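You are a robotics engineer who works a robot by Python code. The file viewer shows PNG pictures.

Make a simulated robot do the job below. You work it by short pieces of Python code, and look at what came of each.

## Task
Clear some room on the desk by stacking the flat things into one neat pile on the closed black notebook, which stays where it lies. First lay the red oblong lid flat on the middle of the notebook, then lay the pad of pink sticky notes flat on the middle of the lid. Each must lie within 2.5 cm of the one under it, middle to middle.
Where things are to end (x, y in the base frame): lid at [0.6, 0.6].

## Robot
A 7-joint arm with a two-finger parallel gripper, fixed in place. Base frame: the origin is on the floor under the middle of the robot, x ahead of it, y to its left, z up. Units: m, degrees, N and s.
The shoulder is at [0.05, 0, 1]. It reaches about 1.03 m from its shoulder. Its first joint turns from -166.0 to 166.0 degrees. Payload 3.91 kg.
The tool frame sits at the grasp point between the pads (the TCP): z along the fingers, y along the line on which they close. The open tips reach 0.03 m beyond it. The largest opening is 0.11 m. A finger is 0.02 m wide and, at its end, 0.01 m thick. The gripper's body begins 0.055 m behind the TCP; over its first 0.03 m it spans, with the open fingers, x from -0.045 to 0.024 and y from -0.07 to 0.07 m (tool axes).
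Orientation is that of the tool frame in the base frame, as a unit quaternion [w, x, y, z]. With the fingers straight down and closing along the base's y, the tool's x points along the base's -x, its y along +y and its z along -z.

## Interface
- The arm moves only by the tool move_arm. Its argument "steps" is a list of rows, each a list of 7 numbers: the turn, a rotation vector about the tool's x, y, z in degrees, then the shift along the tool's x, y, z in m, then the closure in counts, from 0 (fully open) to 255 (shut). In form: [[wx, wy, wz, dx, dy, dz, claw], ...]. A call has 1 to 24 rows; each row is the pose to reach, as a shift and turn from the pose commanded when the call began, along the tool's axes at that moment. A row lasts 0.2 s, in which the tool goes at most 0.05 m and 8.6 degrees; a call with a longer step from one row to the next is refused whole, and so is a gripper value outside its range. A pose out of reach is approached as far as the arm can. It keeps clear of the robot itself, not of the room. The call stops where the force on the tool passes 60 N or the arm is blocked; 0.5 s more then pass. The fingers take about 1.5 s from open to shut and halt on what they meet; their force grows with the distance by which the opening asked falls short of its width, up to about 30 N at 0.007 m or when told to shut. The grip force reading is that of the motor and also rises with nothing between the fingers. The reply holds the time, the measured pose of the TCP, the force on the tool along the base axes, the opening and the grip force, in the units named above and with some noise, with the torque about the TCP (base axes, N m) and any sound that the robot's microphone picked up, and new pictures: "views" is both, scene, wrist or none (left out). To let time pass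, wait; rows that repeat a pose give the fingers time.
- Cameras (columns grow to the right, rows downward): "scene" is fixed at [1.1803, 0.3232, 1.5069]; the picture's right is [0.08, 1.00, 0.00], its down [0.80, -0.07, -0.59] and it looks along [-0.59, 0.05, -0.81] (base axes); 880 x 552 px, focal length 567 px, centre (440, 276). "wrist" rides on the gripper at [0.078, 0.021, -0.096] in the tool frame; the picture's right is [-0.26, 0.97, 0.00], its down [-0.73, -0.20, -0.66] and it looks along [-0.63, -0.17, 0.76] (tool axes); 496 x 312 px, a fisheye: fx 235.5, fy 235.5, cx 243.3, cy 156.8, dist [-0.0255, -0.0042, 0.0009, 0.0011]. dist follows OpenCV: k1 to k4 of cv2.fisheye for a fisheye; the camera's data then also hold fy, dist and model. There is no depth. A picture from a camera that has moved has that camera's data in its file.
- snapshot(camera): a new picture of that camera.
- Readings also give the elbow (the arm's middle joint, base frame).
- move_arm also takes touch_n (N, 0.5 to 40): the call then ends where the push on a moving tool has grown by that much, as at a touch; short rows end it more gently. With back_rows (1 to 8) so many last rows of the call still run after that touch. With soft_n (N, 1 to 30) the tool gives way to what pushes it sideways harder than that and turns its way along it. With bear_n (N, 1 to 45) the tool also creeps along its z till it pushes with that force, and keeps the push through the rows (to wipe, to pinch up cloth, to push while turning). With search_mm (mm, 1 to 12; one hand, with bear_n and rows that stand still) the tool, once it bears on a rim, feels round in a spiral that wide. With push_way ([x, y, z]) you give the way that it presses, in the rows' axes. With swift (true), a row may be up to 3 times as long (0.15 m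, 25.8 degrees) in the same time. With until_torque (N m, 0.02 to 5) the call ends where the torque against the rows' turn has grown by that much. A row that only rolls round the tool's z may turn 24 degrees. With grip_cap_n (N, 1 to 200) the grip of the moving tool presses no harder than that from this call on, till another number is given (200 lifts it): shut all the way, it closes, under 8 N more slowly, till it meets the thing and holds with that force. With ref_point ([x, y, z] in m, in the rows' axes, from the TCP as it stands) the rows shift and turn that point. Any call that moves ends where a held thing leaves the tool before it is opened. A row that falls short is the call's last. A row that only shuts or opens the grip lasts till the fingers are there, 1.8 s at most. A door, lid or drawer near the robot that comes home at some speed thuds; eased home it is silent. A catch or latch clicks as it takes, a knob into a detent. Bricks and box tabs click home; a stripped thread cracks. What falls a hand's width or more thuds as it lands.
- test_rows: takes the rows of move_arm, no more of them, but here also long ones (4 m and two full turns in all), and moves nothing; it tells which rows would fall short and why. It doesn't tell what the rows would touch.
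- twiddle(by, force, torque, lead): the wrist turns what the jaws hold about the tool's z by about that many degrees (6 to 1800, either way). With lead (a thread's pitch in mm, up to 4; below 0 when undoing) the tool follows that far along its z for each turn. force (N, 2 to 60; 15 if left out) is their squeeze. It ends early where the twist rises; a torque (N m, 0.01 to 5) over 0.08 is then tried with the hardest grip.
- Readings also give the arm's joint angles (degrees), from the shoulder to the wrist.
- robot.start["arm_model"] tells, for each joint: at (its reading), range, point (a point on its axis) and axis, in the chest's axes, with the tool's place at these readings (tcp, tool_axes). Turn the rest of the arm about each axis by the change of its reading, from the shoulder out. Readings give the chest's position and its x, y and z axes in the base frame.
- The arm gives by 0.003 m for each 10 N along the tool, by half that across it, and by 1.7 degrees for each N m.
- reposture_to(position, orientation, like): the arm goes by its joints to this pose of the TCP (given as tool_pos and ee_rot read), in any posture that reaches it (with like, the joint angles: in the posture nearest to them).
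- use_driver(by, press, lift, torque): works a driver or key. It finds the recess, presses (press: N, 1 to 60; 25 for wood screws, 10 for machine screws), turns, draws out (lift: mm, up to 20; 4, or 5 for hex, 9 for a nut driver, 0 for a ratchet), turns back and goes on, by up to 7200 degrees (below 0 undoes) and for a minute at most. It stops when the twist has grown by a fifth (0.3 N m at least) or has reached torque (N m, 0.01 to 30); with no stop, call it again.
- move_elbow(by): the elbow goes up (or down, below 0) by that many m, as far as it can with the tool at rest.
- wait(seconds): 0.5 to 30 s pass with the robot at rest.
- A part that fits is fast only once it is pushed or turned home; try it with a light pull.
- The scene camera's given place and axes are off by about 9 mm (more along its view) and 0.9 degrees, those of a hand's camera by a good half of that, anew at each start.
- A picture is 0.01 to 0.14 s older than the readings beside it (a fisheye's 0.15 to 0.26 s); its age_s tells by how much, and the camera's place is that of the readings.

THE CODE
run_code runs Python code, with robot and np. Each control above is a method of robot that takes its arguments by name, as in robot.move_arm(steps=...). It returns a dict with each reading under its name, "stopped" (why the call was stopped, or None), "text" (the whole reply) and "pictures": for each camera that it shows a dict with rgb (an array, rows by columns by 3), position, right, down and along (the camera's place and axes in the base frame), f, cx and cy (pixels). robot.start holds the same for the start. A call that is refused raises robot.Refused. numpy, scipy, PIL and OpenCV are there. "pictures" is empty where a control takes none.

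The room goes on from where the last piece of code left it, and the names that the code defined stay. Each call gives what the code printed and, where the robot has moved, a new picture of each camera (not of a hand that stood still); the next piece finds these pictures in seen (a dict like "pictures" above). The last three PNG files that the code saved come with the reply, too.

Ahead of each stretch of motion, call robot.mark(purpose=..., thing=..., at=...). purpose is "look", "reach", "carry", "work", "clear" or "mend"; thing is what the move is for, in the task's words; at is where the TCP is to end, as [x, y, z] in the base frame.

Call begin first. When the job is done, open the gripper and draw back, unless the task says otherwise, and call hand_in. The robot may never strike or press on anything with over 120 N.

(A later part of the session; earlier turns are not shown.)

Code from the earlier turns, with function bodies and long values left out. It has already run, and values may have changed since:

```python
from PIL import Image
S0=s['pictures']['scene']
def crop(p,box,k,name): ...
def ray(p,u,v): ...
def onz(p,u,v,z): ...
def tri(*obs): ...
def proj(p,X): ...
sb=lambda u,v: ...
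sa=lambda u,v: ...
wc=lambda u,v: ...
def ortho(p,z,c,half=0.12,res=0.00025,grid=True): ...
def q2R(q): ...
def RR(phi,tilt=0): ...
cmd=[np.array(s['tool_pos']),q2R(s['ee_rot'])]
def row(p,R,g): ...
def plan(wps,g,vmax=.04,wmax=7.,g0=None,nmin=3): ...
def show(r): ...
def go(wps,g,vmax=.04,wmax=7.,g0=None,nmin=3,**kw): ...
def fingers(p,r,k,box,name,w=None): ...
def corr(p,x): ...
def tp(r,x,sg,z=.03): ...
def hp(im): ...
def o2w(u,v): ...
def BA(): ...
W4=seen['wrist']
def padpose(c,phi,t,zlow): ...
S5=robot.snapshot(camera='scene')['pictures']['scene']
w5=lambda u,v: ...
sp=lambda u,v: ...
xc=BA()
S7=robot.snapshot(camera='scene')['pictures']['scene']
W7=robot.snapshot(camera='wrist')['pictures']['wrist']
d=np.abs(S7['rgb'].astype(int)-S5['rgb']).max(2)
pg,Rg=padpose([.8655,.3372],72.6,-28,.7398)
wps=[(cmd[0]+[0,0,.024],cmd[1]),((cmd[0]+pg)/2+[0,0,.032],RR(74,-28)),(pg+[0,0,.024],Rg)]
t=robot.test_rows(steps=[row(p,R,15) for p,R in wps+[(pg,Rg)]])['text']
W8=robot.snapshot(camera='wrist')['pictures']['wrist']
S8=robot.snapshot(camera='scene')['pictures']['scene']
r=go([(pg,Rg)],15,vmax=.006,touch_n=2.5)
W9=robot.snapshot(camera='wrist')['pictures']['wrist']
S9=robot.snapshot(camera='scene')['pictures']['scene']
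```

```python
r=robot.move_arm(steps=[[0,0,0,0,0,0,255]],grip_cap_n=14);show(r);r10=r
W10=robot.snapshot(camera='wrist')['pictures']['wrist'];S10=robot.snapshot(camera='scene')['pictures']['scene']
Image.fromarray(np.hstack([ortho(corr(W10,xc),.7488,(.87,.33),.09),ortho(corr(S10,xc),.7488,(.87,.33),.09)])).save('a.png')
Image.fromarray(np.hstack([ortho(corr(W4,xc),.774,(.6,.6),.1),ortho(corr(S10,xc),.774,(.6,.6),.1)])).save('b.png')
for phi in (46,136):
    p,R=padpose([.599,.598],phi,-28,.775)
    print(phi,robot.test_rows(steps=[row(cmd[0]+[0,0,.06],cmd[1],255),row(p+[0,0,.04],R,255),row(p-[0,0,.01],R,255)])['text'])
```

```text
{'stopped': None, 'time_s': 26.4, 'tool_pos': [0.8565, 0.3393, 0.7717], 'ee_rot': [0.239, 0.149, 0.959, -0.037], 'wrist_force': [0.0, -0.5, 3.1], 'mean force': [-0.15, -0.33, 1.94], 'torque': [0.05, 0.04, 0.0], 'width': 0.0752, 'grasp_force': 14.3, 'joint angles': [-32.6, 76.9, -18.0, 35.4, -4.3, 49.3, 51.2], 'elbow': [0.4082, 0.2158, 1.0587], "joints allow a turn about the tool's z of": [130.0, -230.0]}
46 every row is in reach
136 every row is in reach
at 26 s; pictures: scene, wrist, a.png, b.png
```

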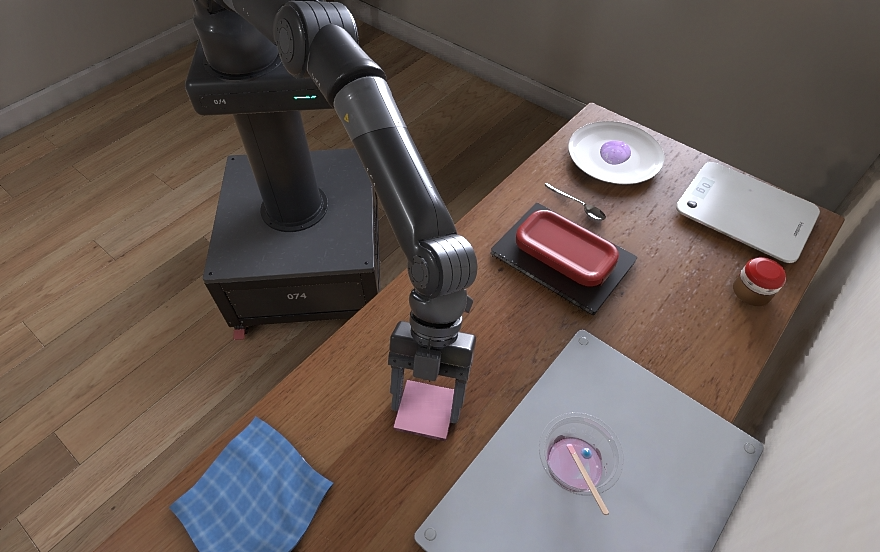

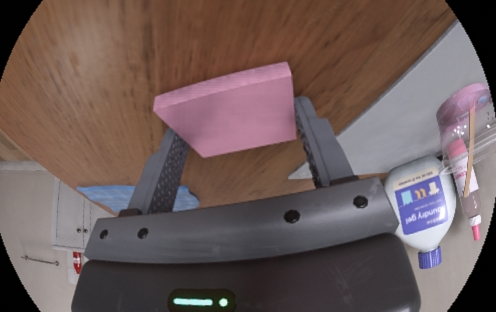

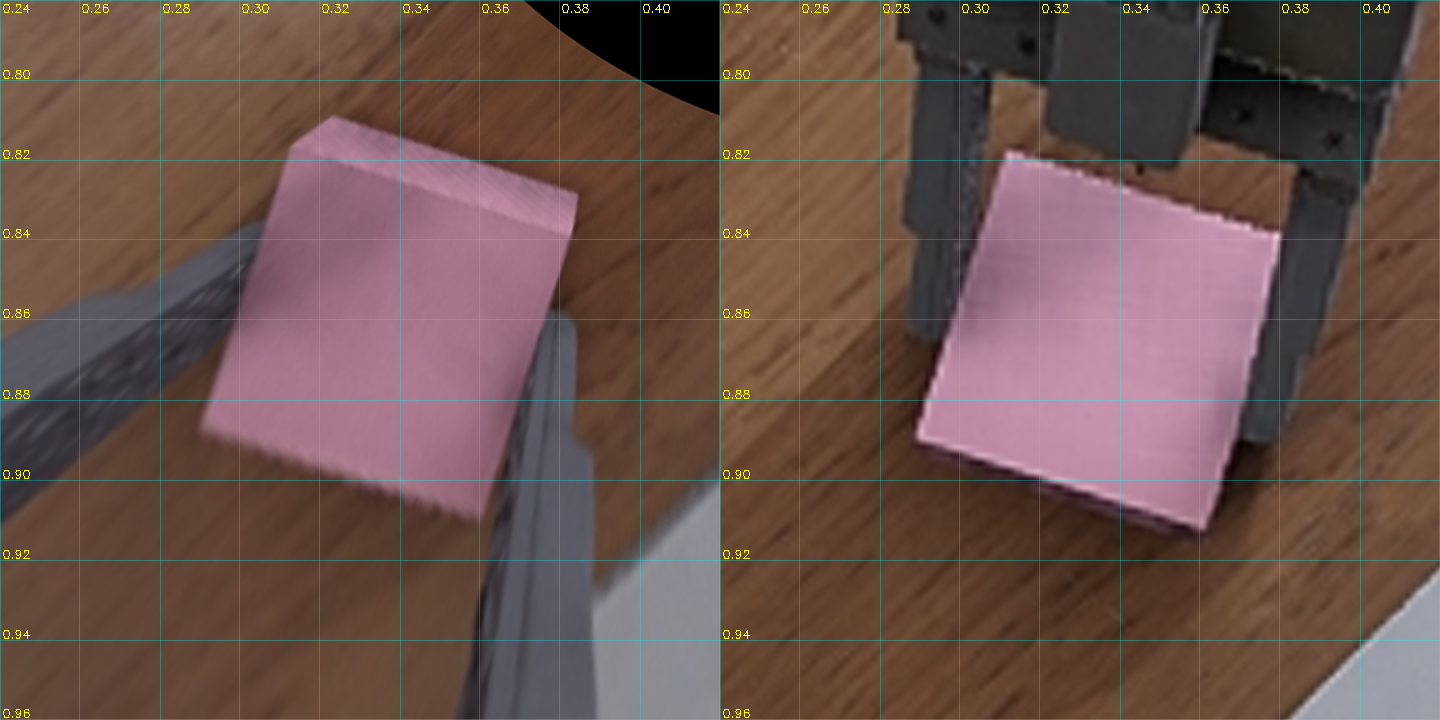

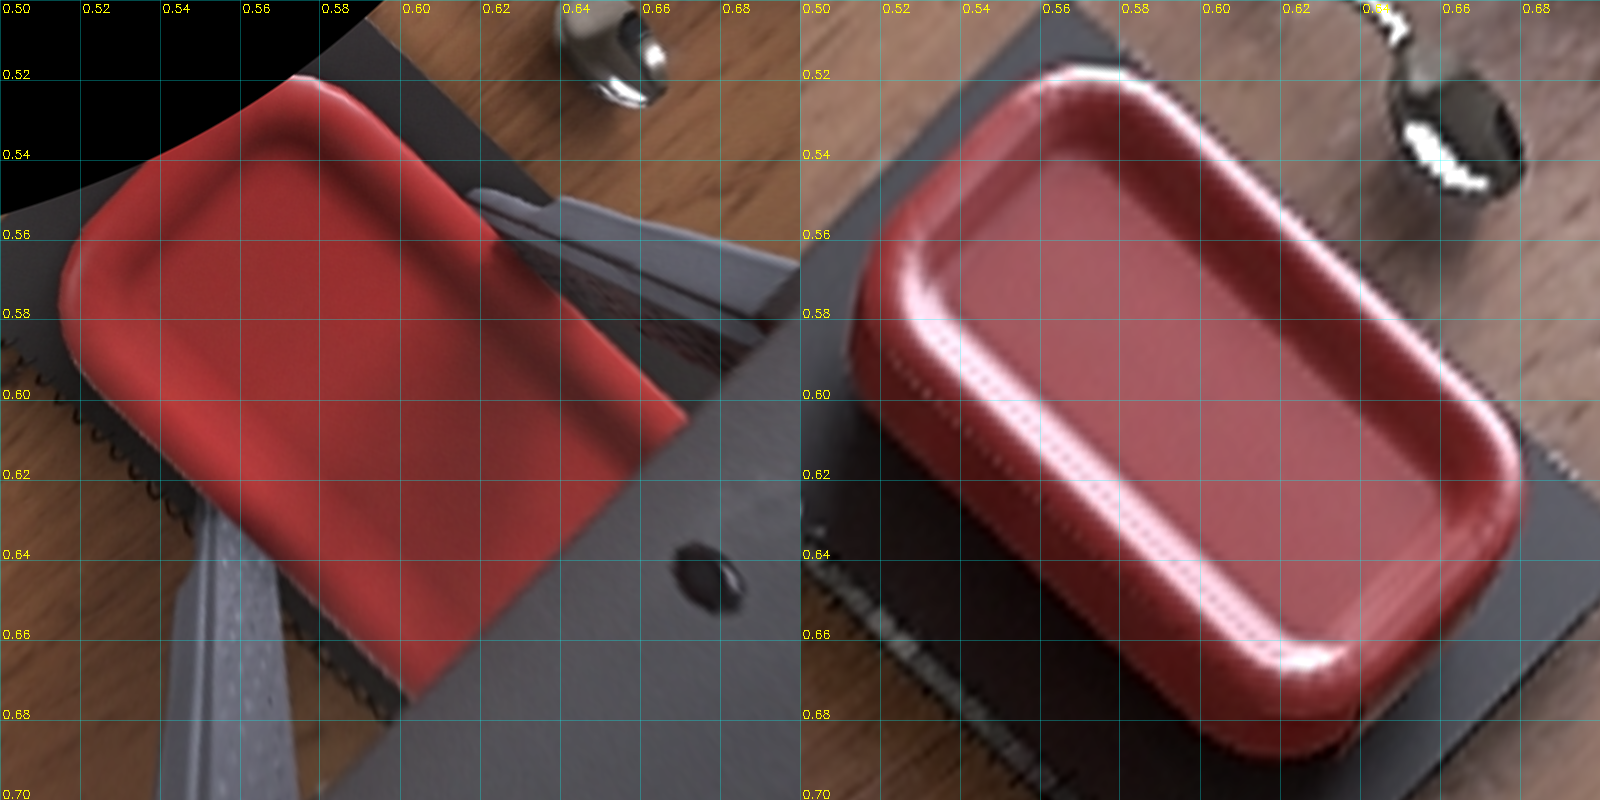

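```python
Rm=q2R(r10['ee_rot']);off=Rm.inv().apply(np.array([.864,.336,.7393])-r10['tool_pos']);print(off)
Rp=RR(46,-28);pp=np.array([.599,.598,.778])-Rp.apply(off)
robot.mark(purpose='carry',thing='pad of pink sticky notes',at=pp.round(4).tolist())
c0=cmd[0].copy()
def mid(a,z): m=c0+(pp-c0)*a;m[2]=z;return m
r=go([(mid(.005,.805),Rg),(mid(.2,.85),RR(67,-28)),(mid(.85,.855),RR(49,-28)),(pp+[0,0,.02],Rp)],255,vmax=.036)
r11=r;print(cmd[0])
W11=robot.snapshot(camera='wrist')['pictures']['wrist'];S11=robot.snapshot(camera='scene')['pictures']['scene']
crop(S11,(470,160,660,330),6,'a.png')
zt=.7488+r['tool_pos'][2]-r10['tool_pos'][2]
Image.fromarray(np.hstack([ortho(corr(W11,xc),.774,(.6,.6),.1),ortho(corr(S11,xc),.774,(.6,.6),.1)])).save('b.png')
Image.fromarray(np.hstack([ortho(corr(W11,xc),zt,(.6,.6),.1),ortho(corr(S11,xc),zt,(.6,.6),.1)])).save('c.png')
```

```text
[ 0.00800881 -0.00087762  0.03243438]
14 rows
{'stopped': None, 'time_s': 29.7, 'tool_pos': [0.5933, 0.6036, 0.8299], 'ee_rot': [0.226, 0.363, 0.899, -0.092], 'wrist_force': [0.2, 0.0, 0.3], 'torque': [0.01, 0.01, -0.01], 'width': 0.0752, 'grasp_force': 14.6, 'joint angles': [-58.2, 81.7, -25.2, 16.9, -3.0, 86.2, 97.7], 'elbow': [0.2877, 0.3471, 1.0234], "joints allow a turn about the tool's z of": [70.0, -270.0]}
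[0.59374296 0.6042967  0.83039776]
at 30 s; pictures: scene, wrist, a.png, b.png, c.png
```

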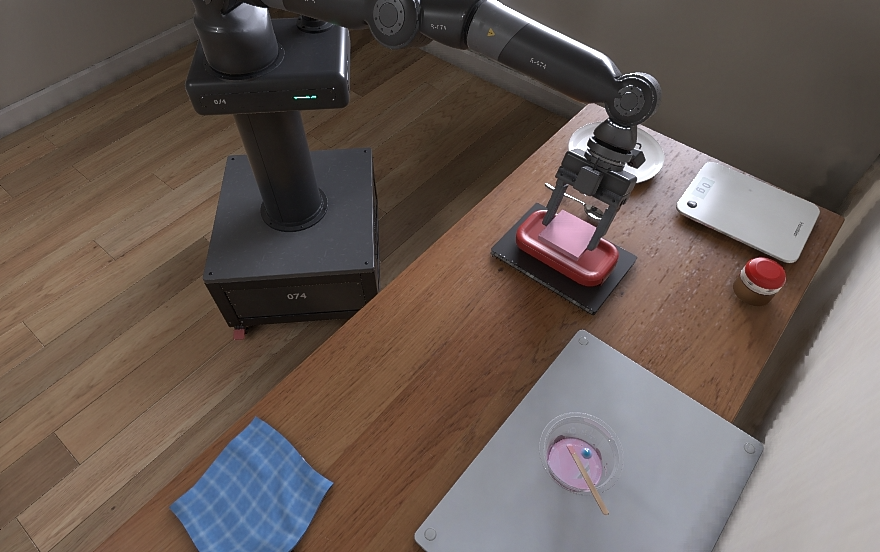

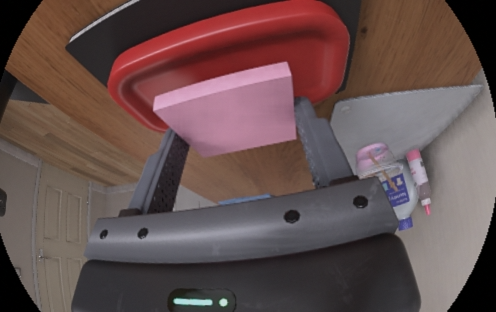

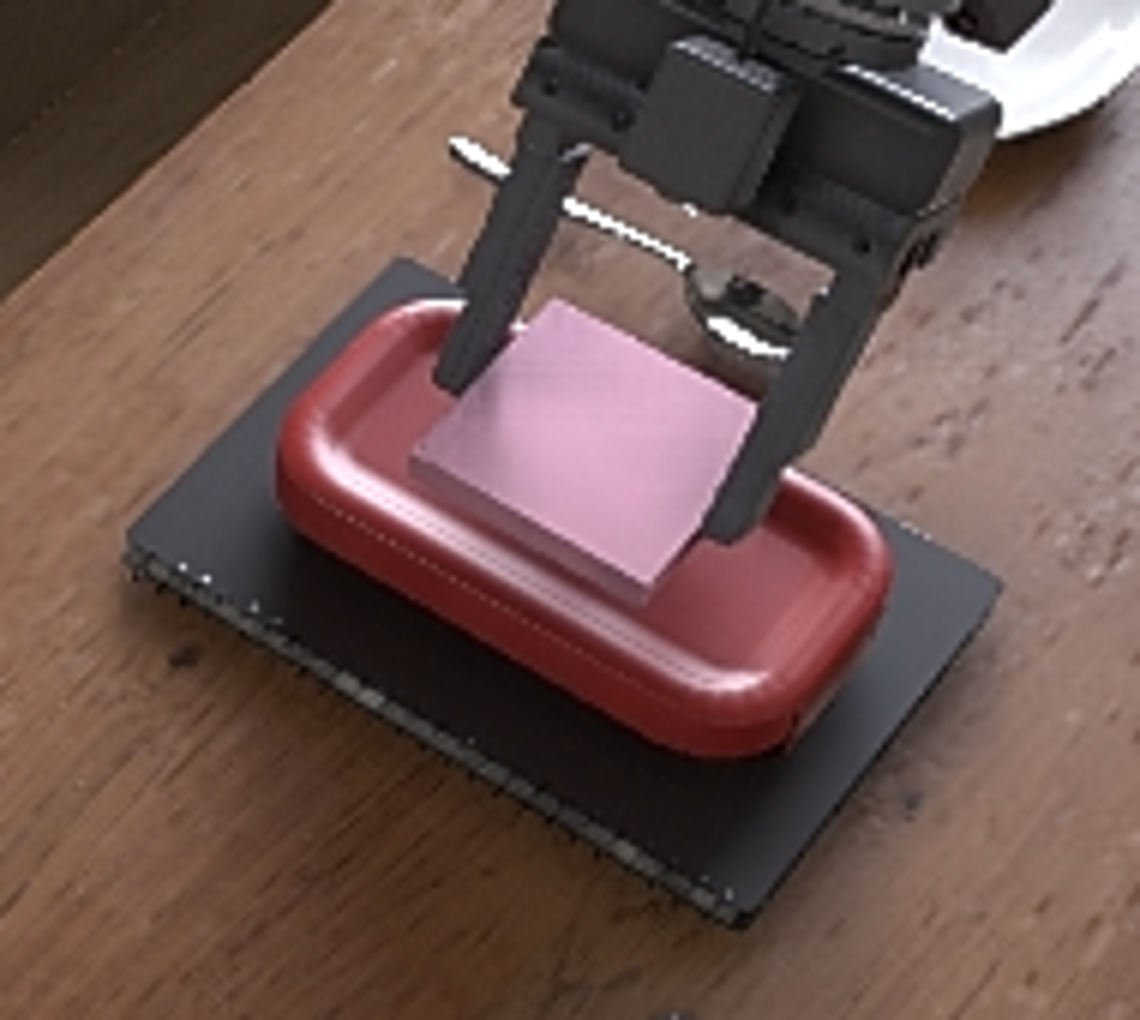

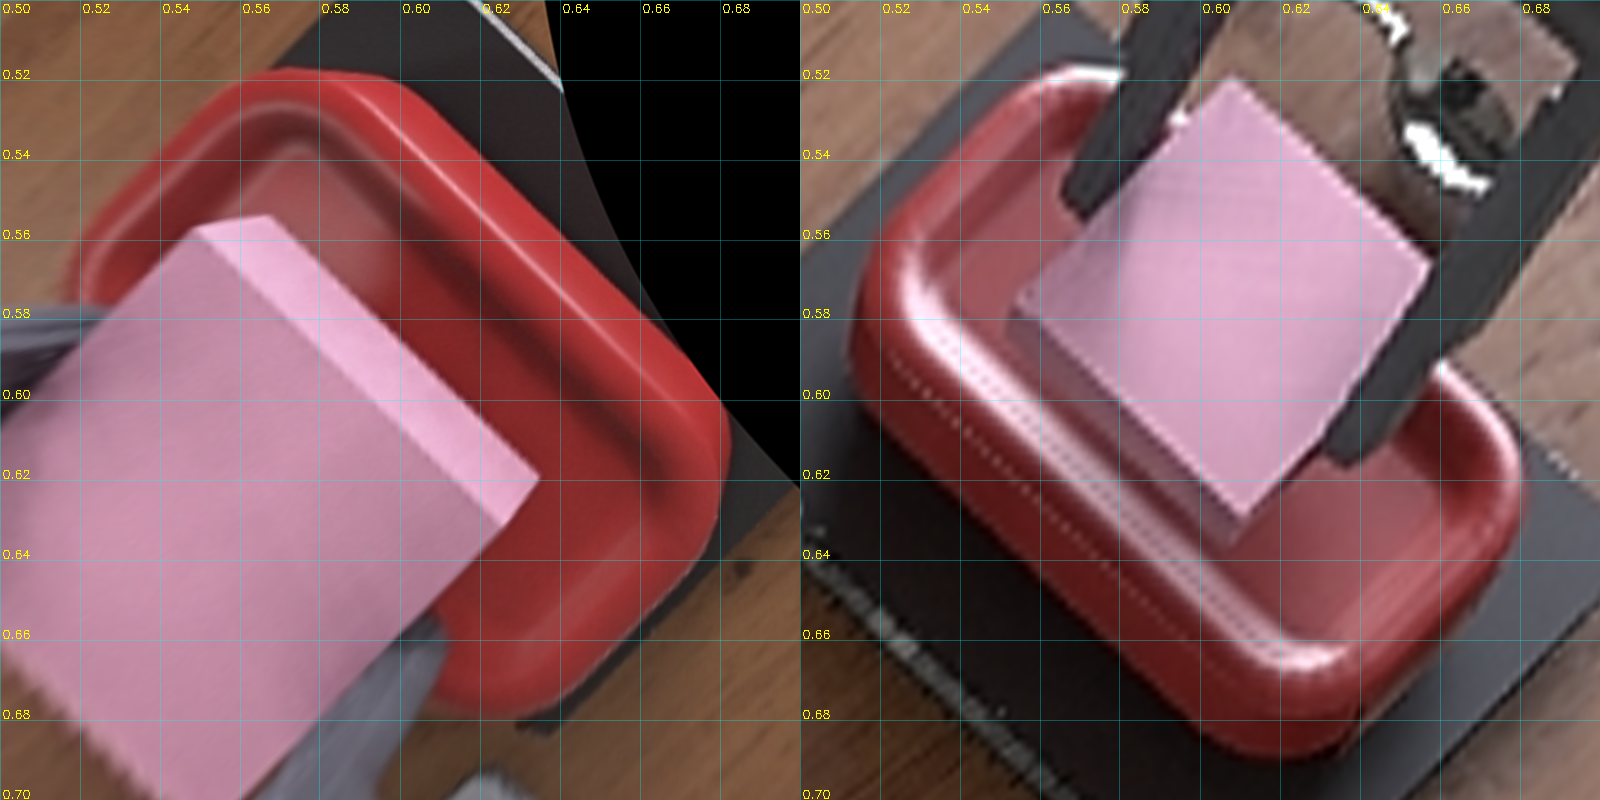

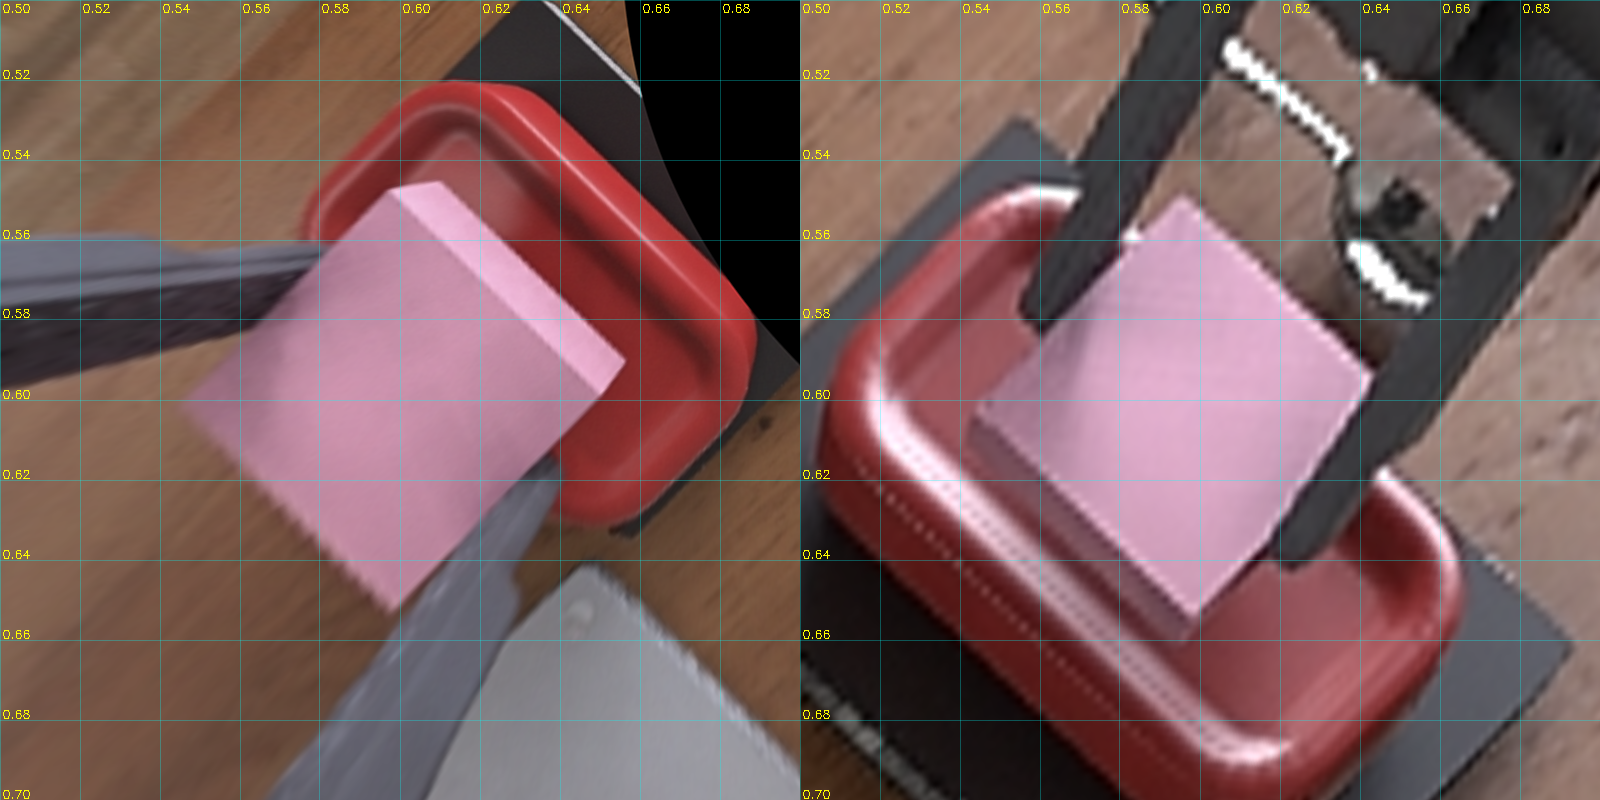

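```python
tgt=pp+[-.0014,.0012,-.016]
print(robot.test_rows(steps=[row(tgt,Rp,255)])['text'])
r=go([(tgt,Rp)],255,vmax=.0036,touch_n=2.5);r12=r
print(np.array(r['tool_pos'])+q2R(r['ee_rot']).apply(off))
W12=robot.snapshot(camera='wrist')['pictures']['wrist'];S12=robot.snapshot(camera='scene')['pictures']['scene']
crop(S12,(470,160,660,330),6,'a.png');crop(W12,(60,0,400,200),4,'b.png')
```

```text
every row is in reach
11 rows
{'stopped': "stopped in row 8: the force on the tool changed by as much as was asked; the commanded pose now lies on the row's line, as far along as the tool got", 'time_s': 31.8, 'tool_pos': [0.5935, 0.6032, 0.8102], 'ee_rot': [0.226, 0.363, 0.899, -0.092], 'wrist_force': [0.7, -0.4, 0.4], 'torque': [0.03, 0.01, -0.03], 'width': 0.0752, 'grasp_force': 14.8, 'joint angles': [-58.7, 82.3, -25.1, 18.7, -3.0, 84.1, 98.5], 'elbow': [0.2816, 0.3503, 1.0206], "joints allow a turn about the tool's z of": [70.0, -270.0], 'stopped in row 8': "the force on the tool changed by as much as was asked; the commanded pose now lies on the row's line, as far along as the tool got"}
[0.59883046 0.59677304 0.77783983]
at 32 s; pictures: scene, wrist, a.png, b.png
```

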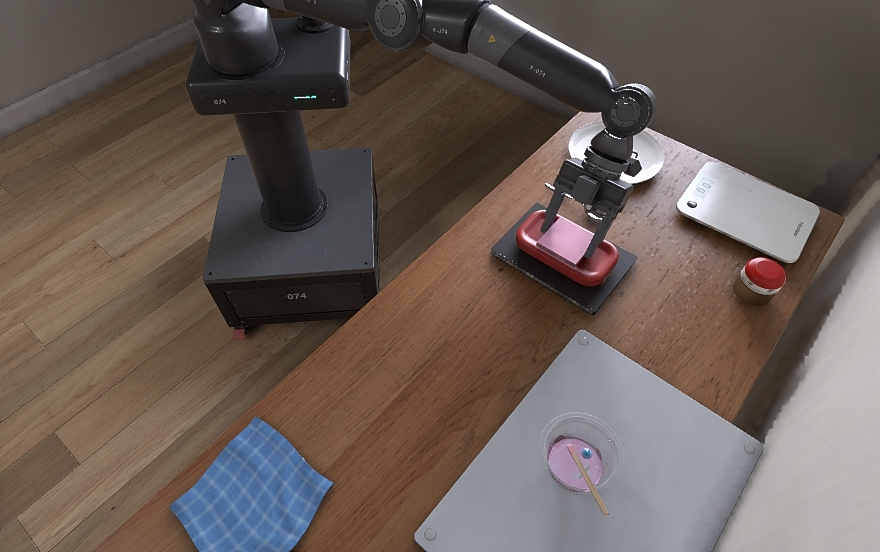

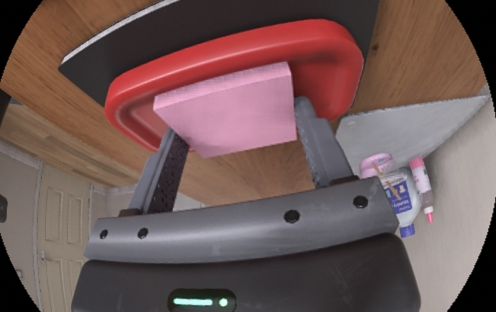

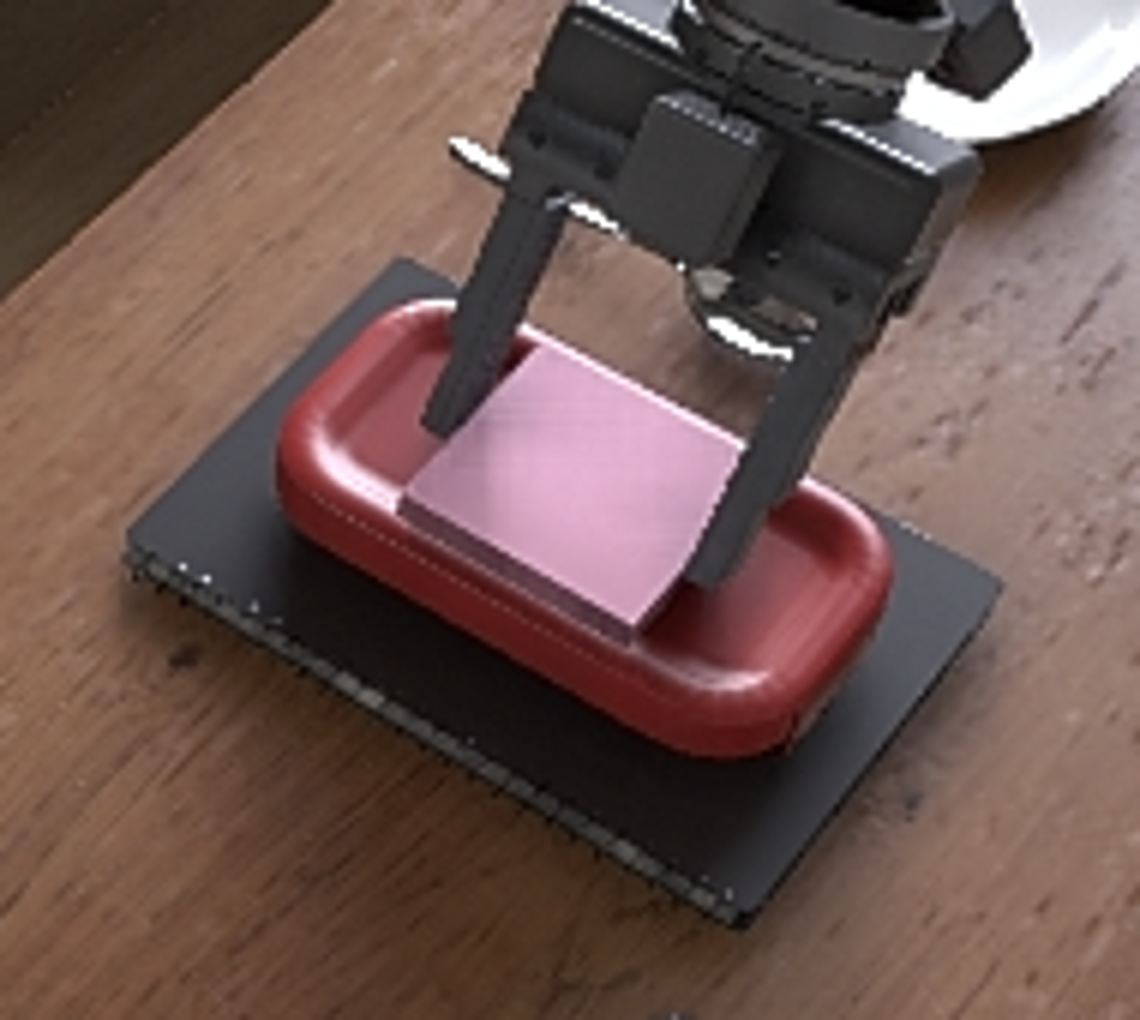

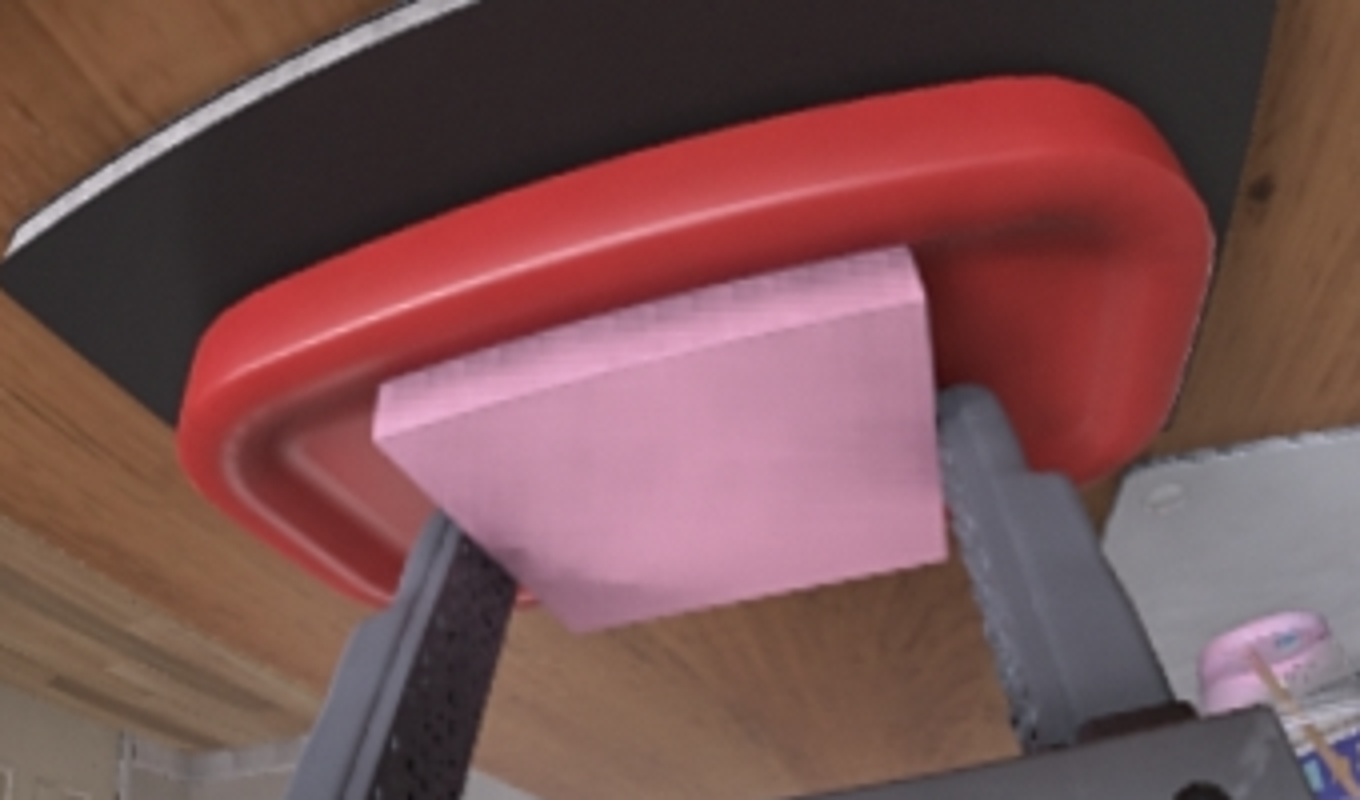

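```python
c0=cmd[0].copy();end=c0+[-.07,.0,.13]
wps=[(c0+[-.012,.008,.04],cmd[1]),(end,cmd[1])]
t=robot.test_rows(steps=[row(p,R,0) for p,R in wps])['text'];print(t);assert 'every row' in t
robot.mark(purpose='clear',thing='pad of pink sticky notes',at=end.round(4).tolist())
r=robot.move_arm(steps=[[0,0,0,0,0,0,30]]);show(r)
assert r['width']>.09
r=go(wps,0,vmax=.032,g0=30)
S13=robot.snapshot(camera='scene')['pictures']['scene'];W13=robot.snapshot(camera='wrist')['pictures']['wrist']
crop(S13,(470,180,660,330),6,'a.png')
Image.fromarray(np.hstack([ortho(corr(W13,xc),.7873,(.6,.6),.1),ortho(corr(S13,xc),.7873,(.6,.6),.1)])).save('b.png')
d=np.abs(S13['rgb'].astype(int)-S0['rgb']).max(2);Image.fromarray(np.clip(d*3,0,255).astype(np.uint8)).save('c.png')
```

```text
every row is in reach
{'stopped': None, 'time_s': 32.5, 'tool_pos': [0.5936, 0.6033, 0.8097], 'ee_rot': [0.226, 0.363, 0.899, -0.092], 'wrist_force': [-0.5, -0.5, -0.4], 'mean force': [-0.08, -0.03, 0.14], 'torque': [0.02, -0.04, 0.01], 'width': 0.0974, 'grasp_force': 0.1, 'joint angles': [-58.6, 82.5, -25.1, 18.5, -3.0, 84.2, 98.5], 'elbow': [0.2872, 0.3492, 1.0185], "joints allow a turn about the tool's z of": [70.0, -270.0]}
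7 rows
{'stopped': None, 'time_s': 34.4, 'tool_pos': [0.5237, 0.6034, 0.9415], 'ee_rot': [0.227, 0.363, 0.899, -0.091], 'wrist_force': [0.2, -0.8, 0.3], 'torque': [0.01, -0.01, -0.03], 'width': 0.1096, 'grasp_force': 0.1, 'joint angles': [-68.1, 62.2, -26.3, 42.6, -4.9, 82.2, 99.0], 'elbow': [0.2104, 0.3551, 1.1664], "joints allow a turn about the tool's z of": [80.0, -280.0]}
at 34 s; pictures: scene, wrist, a.png, b.png, c.png
```

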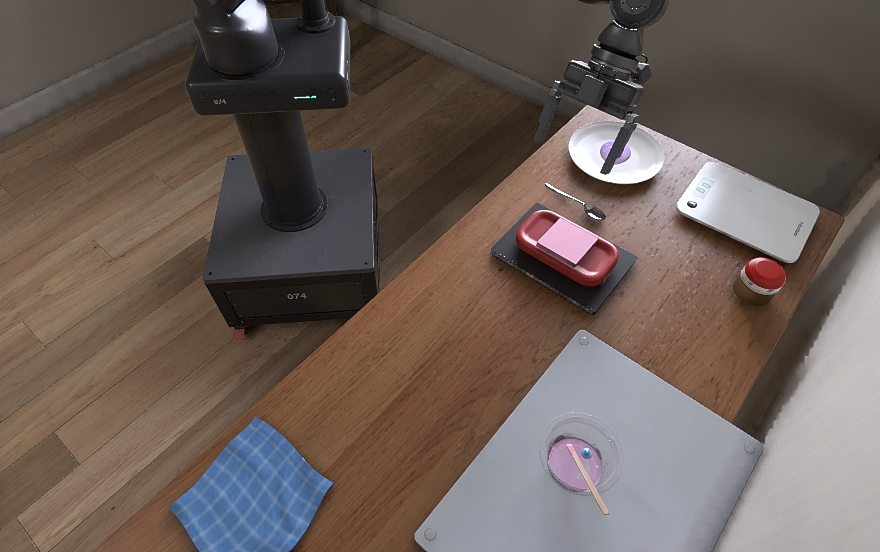

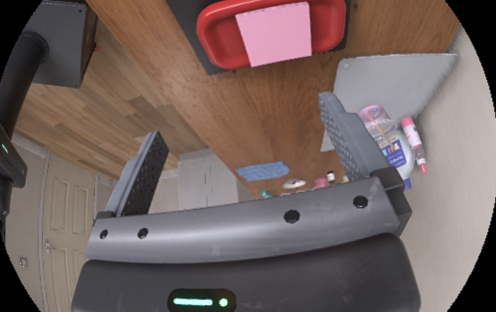

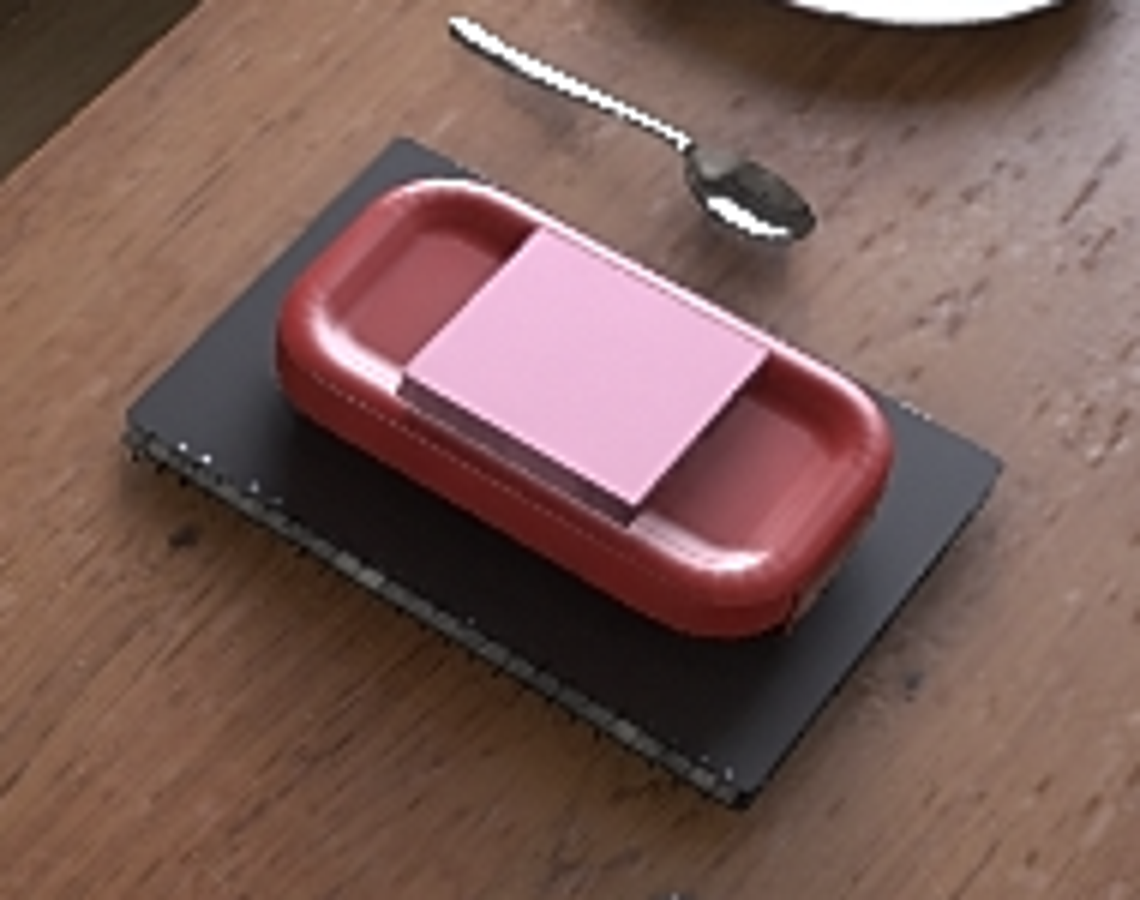

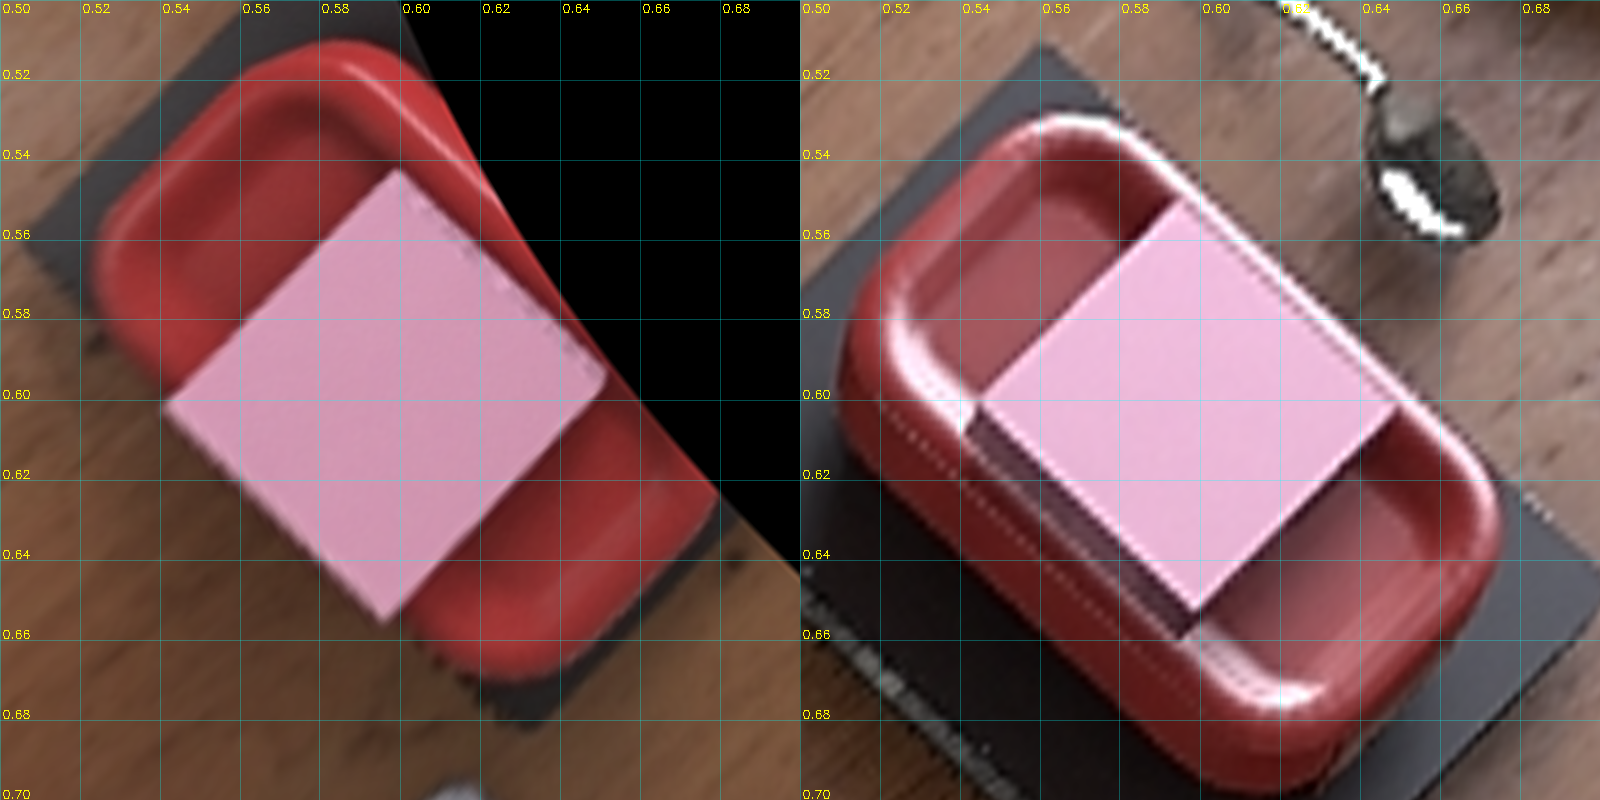

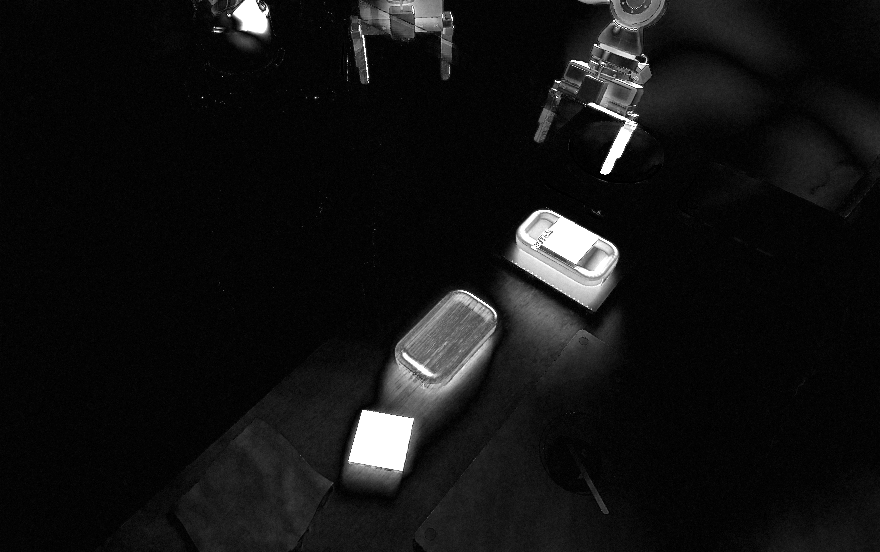

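Request:
hand_in()

```text
Handed in.
```

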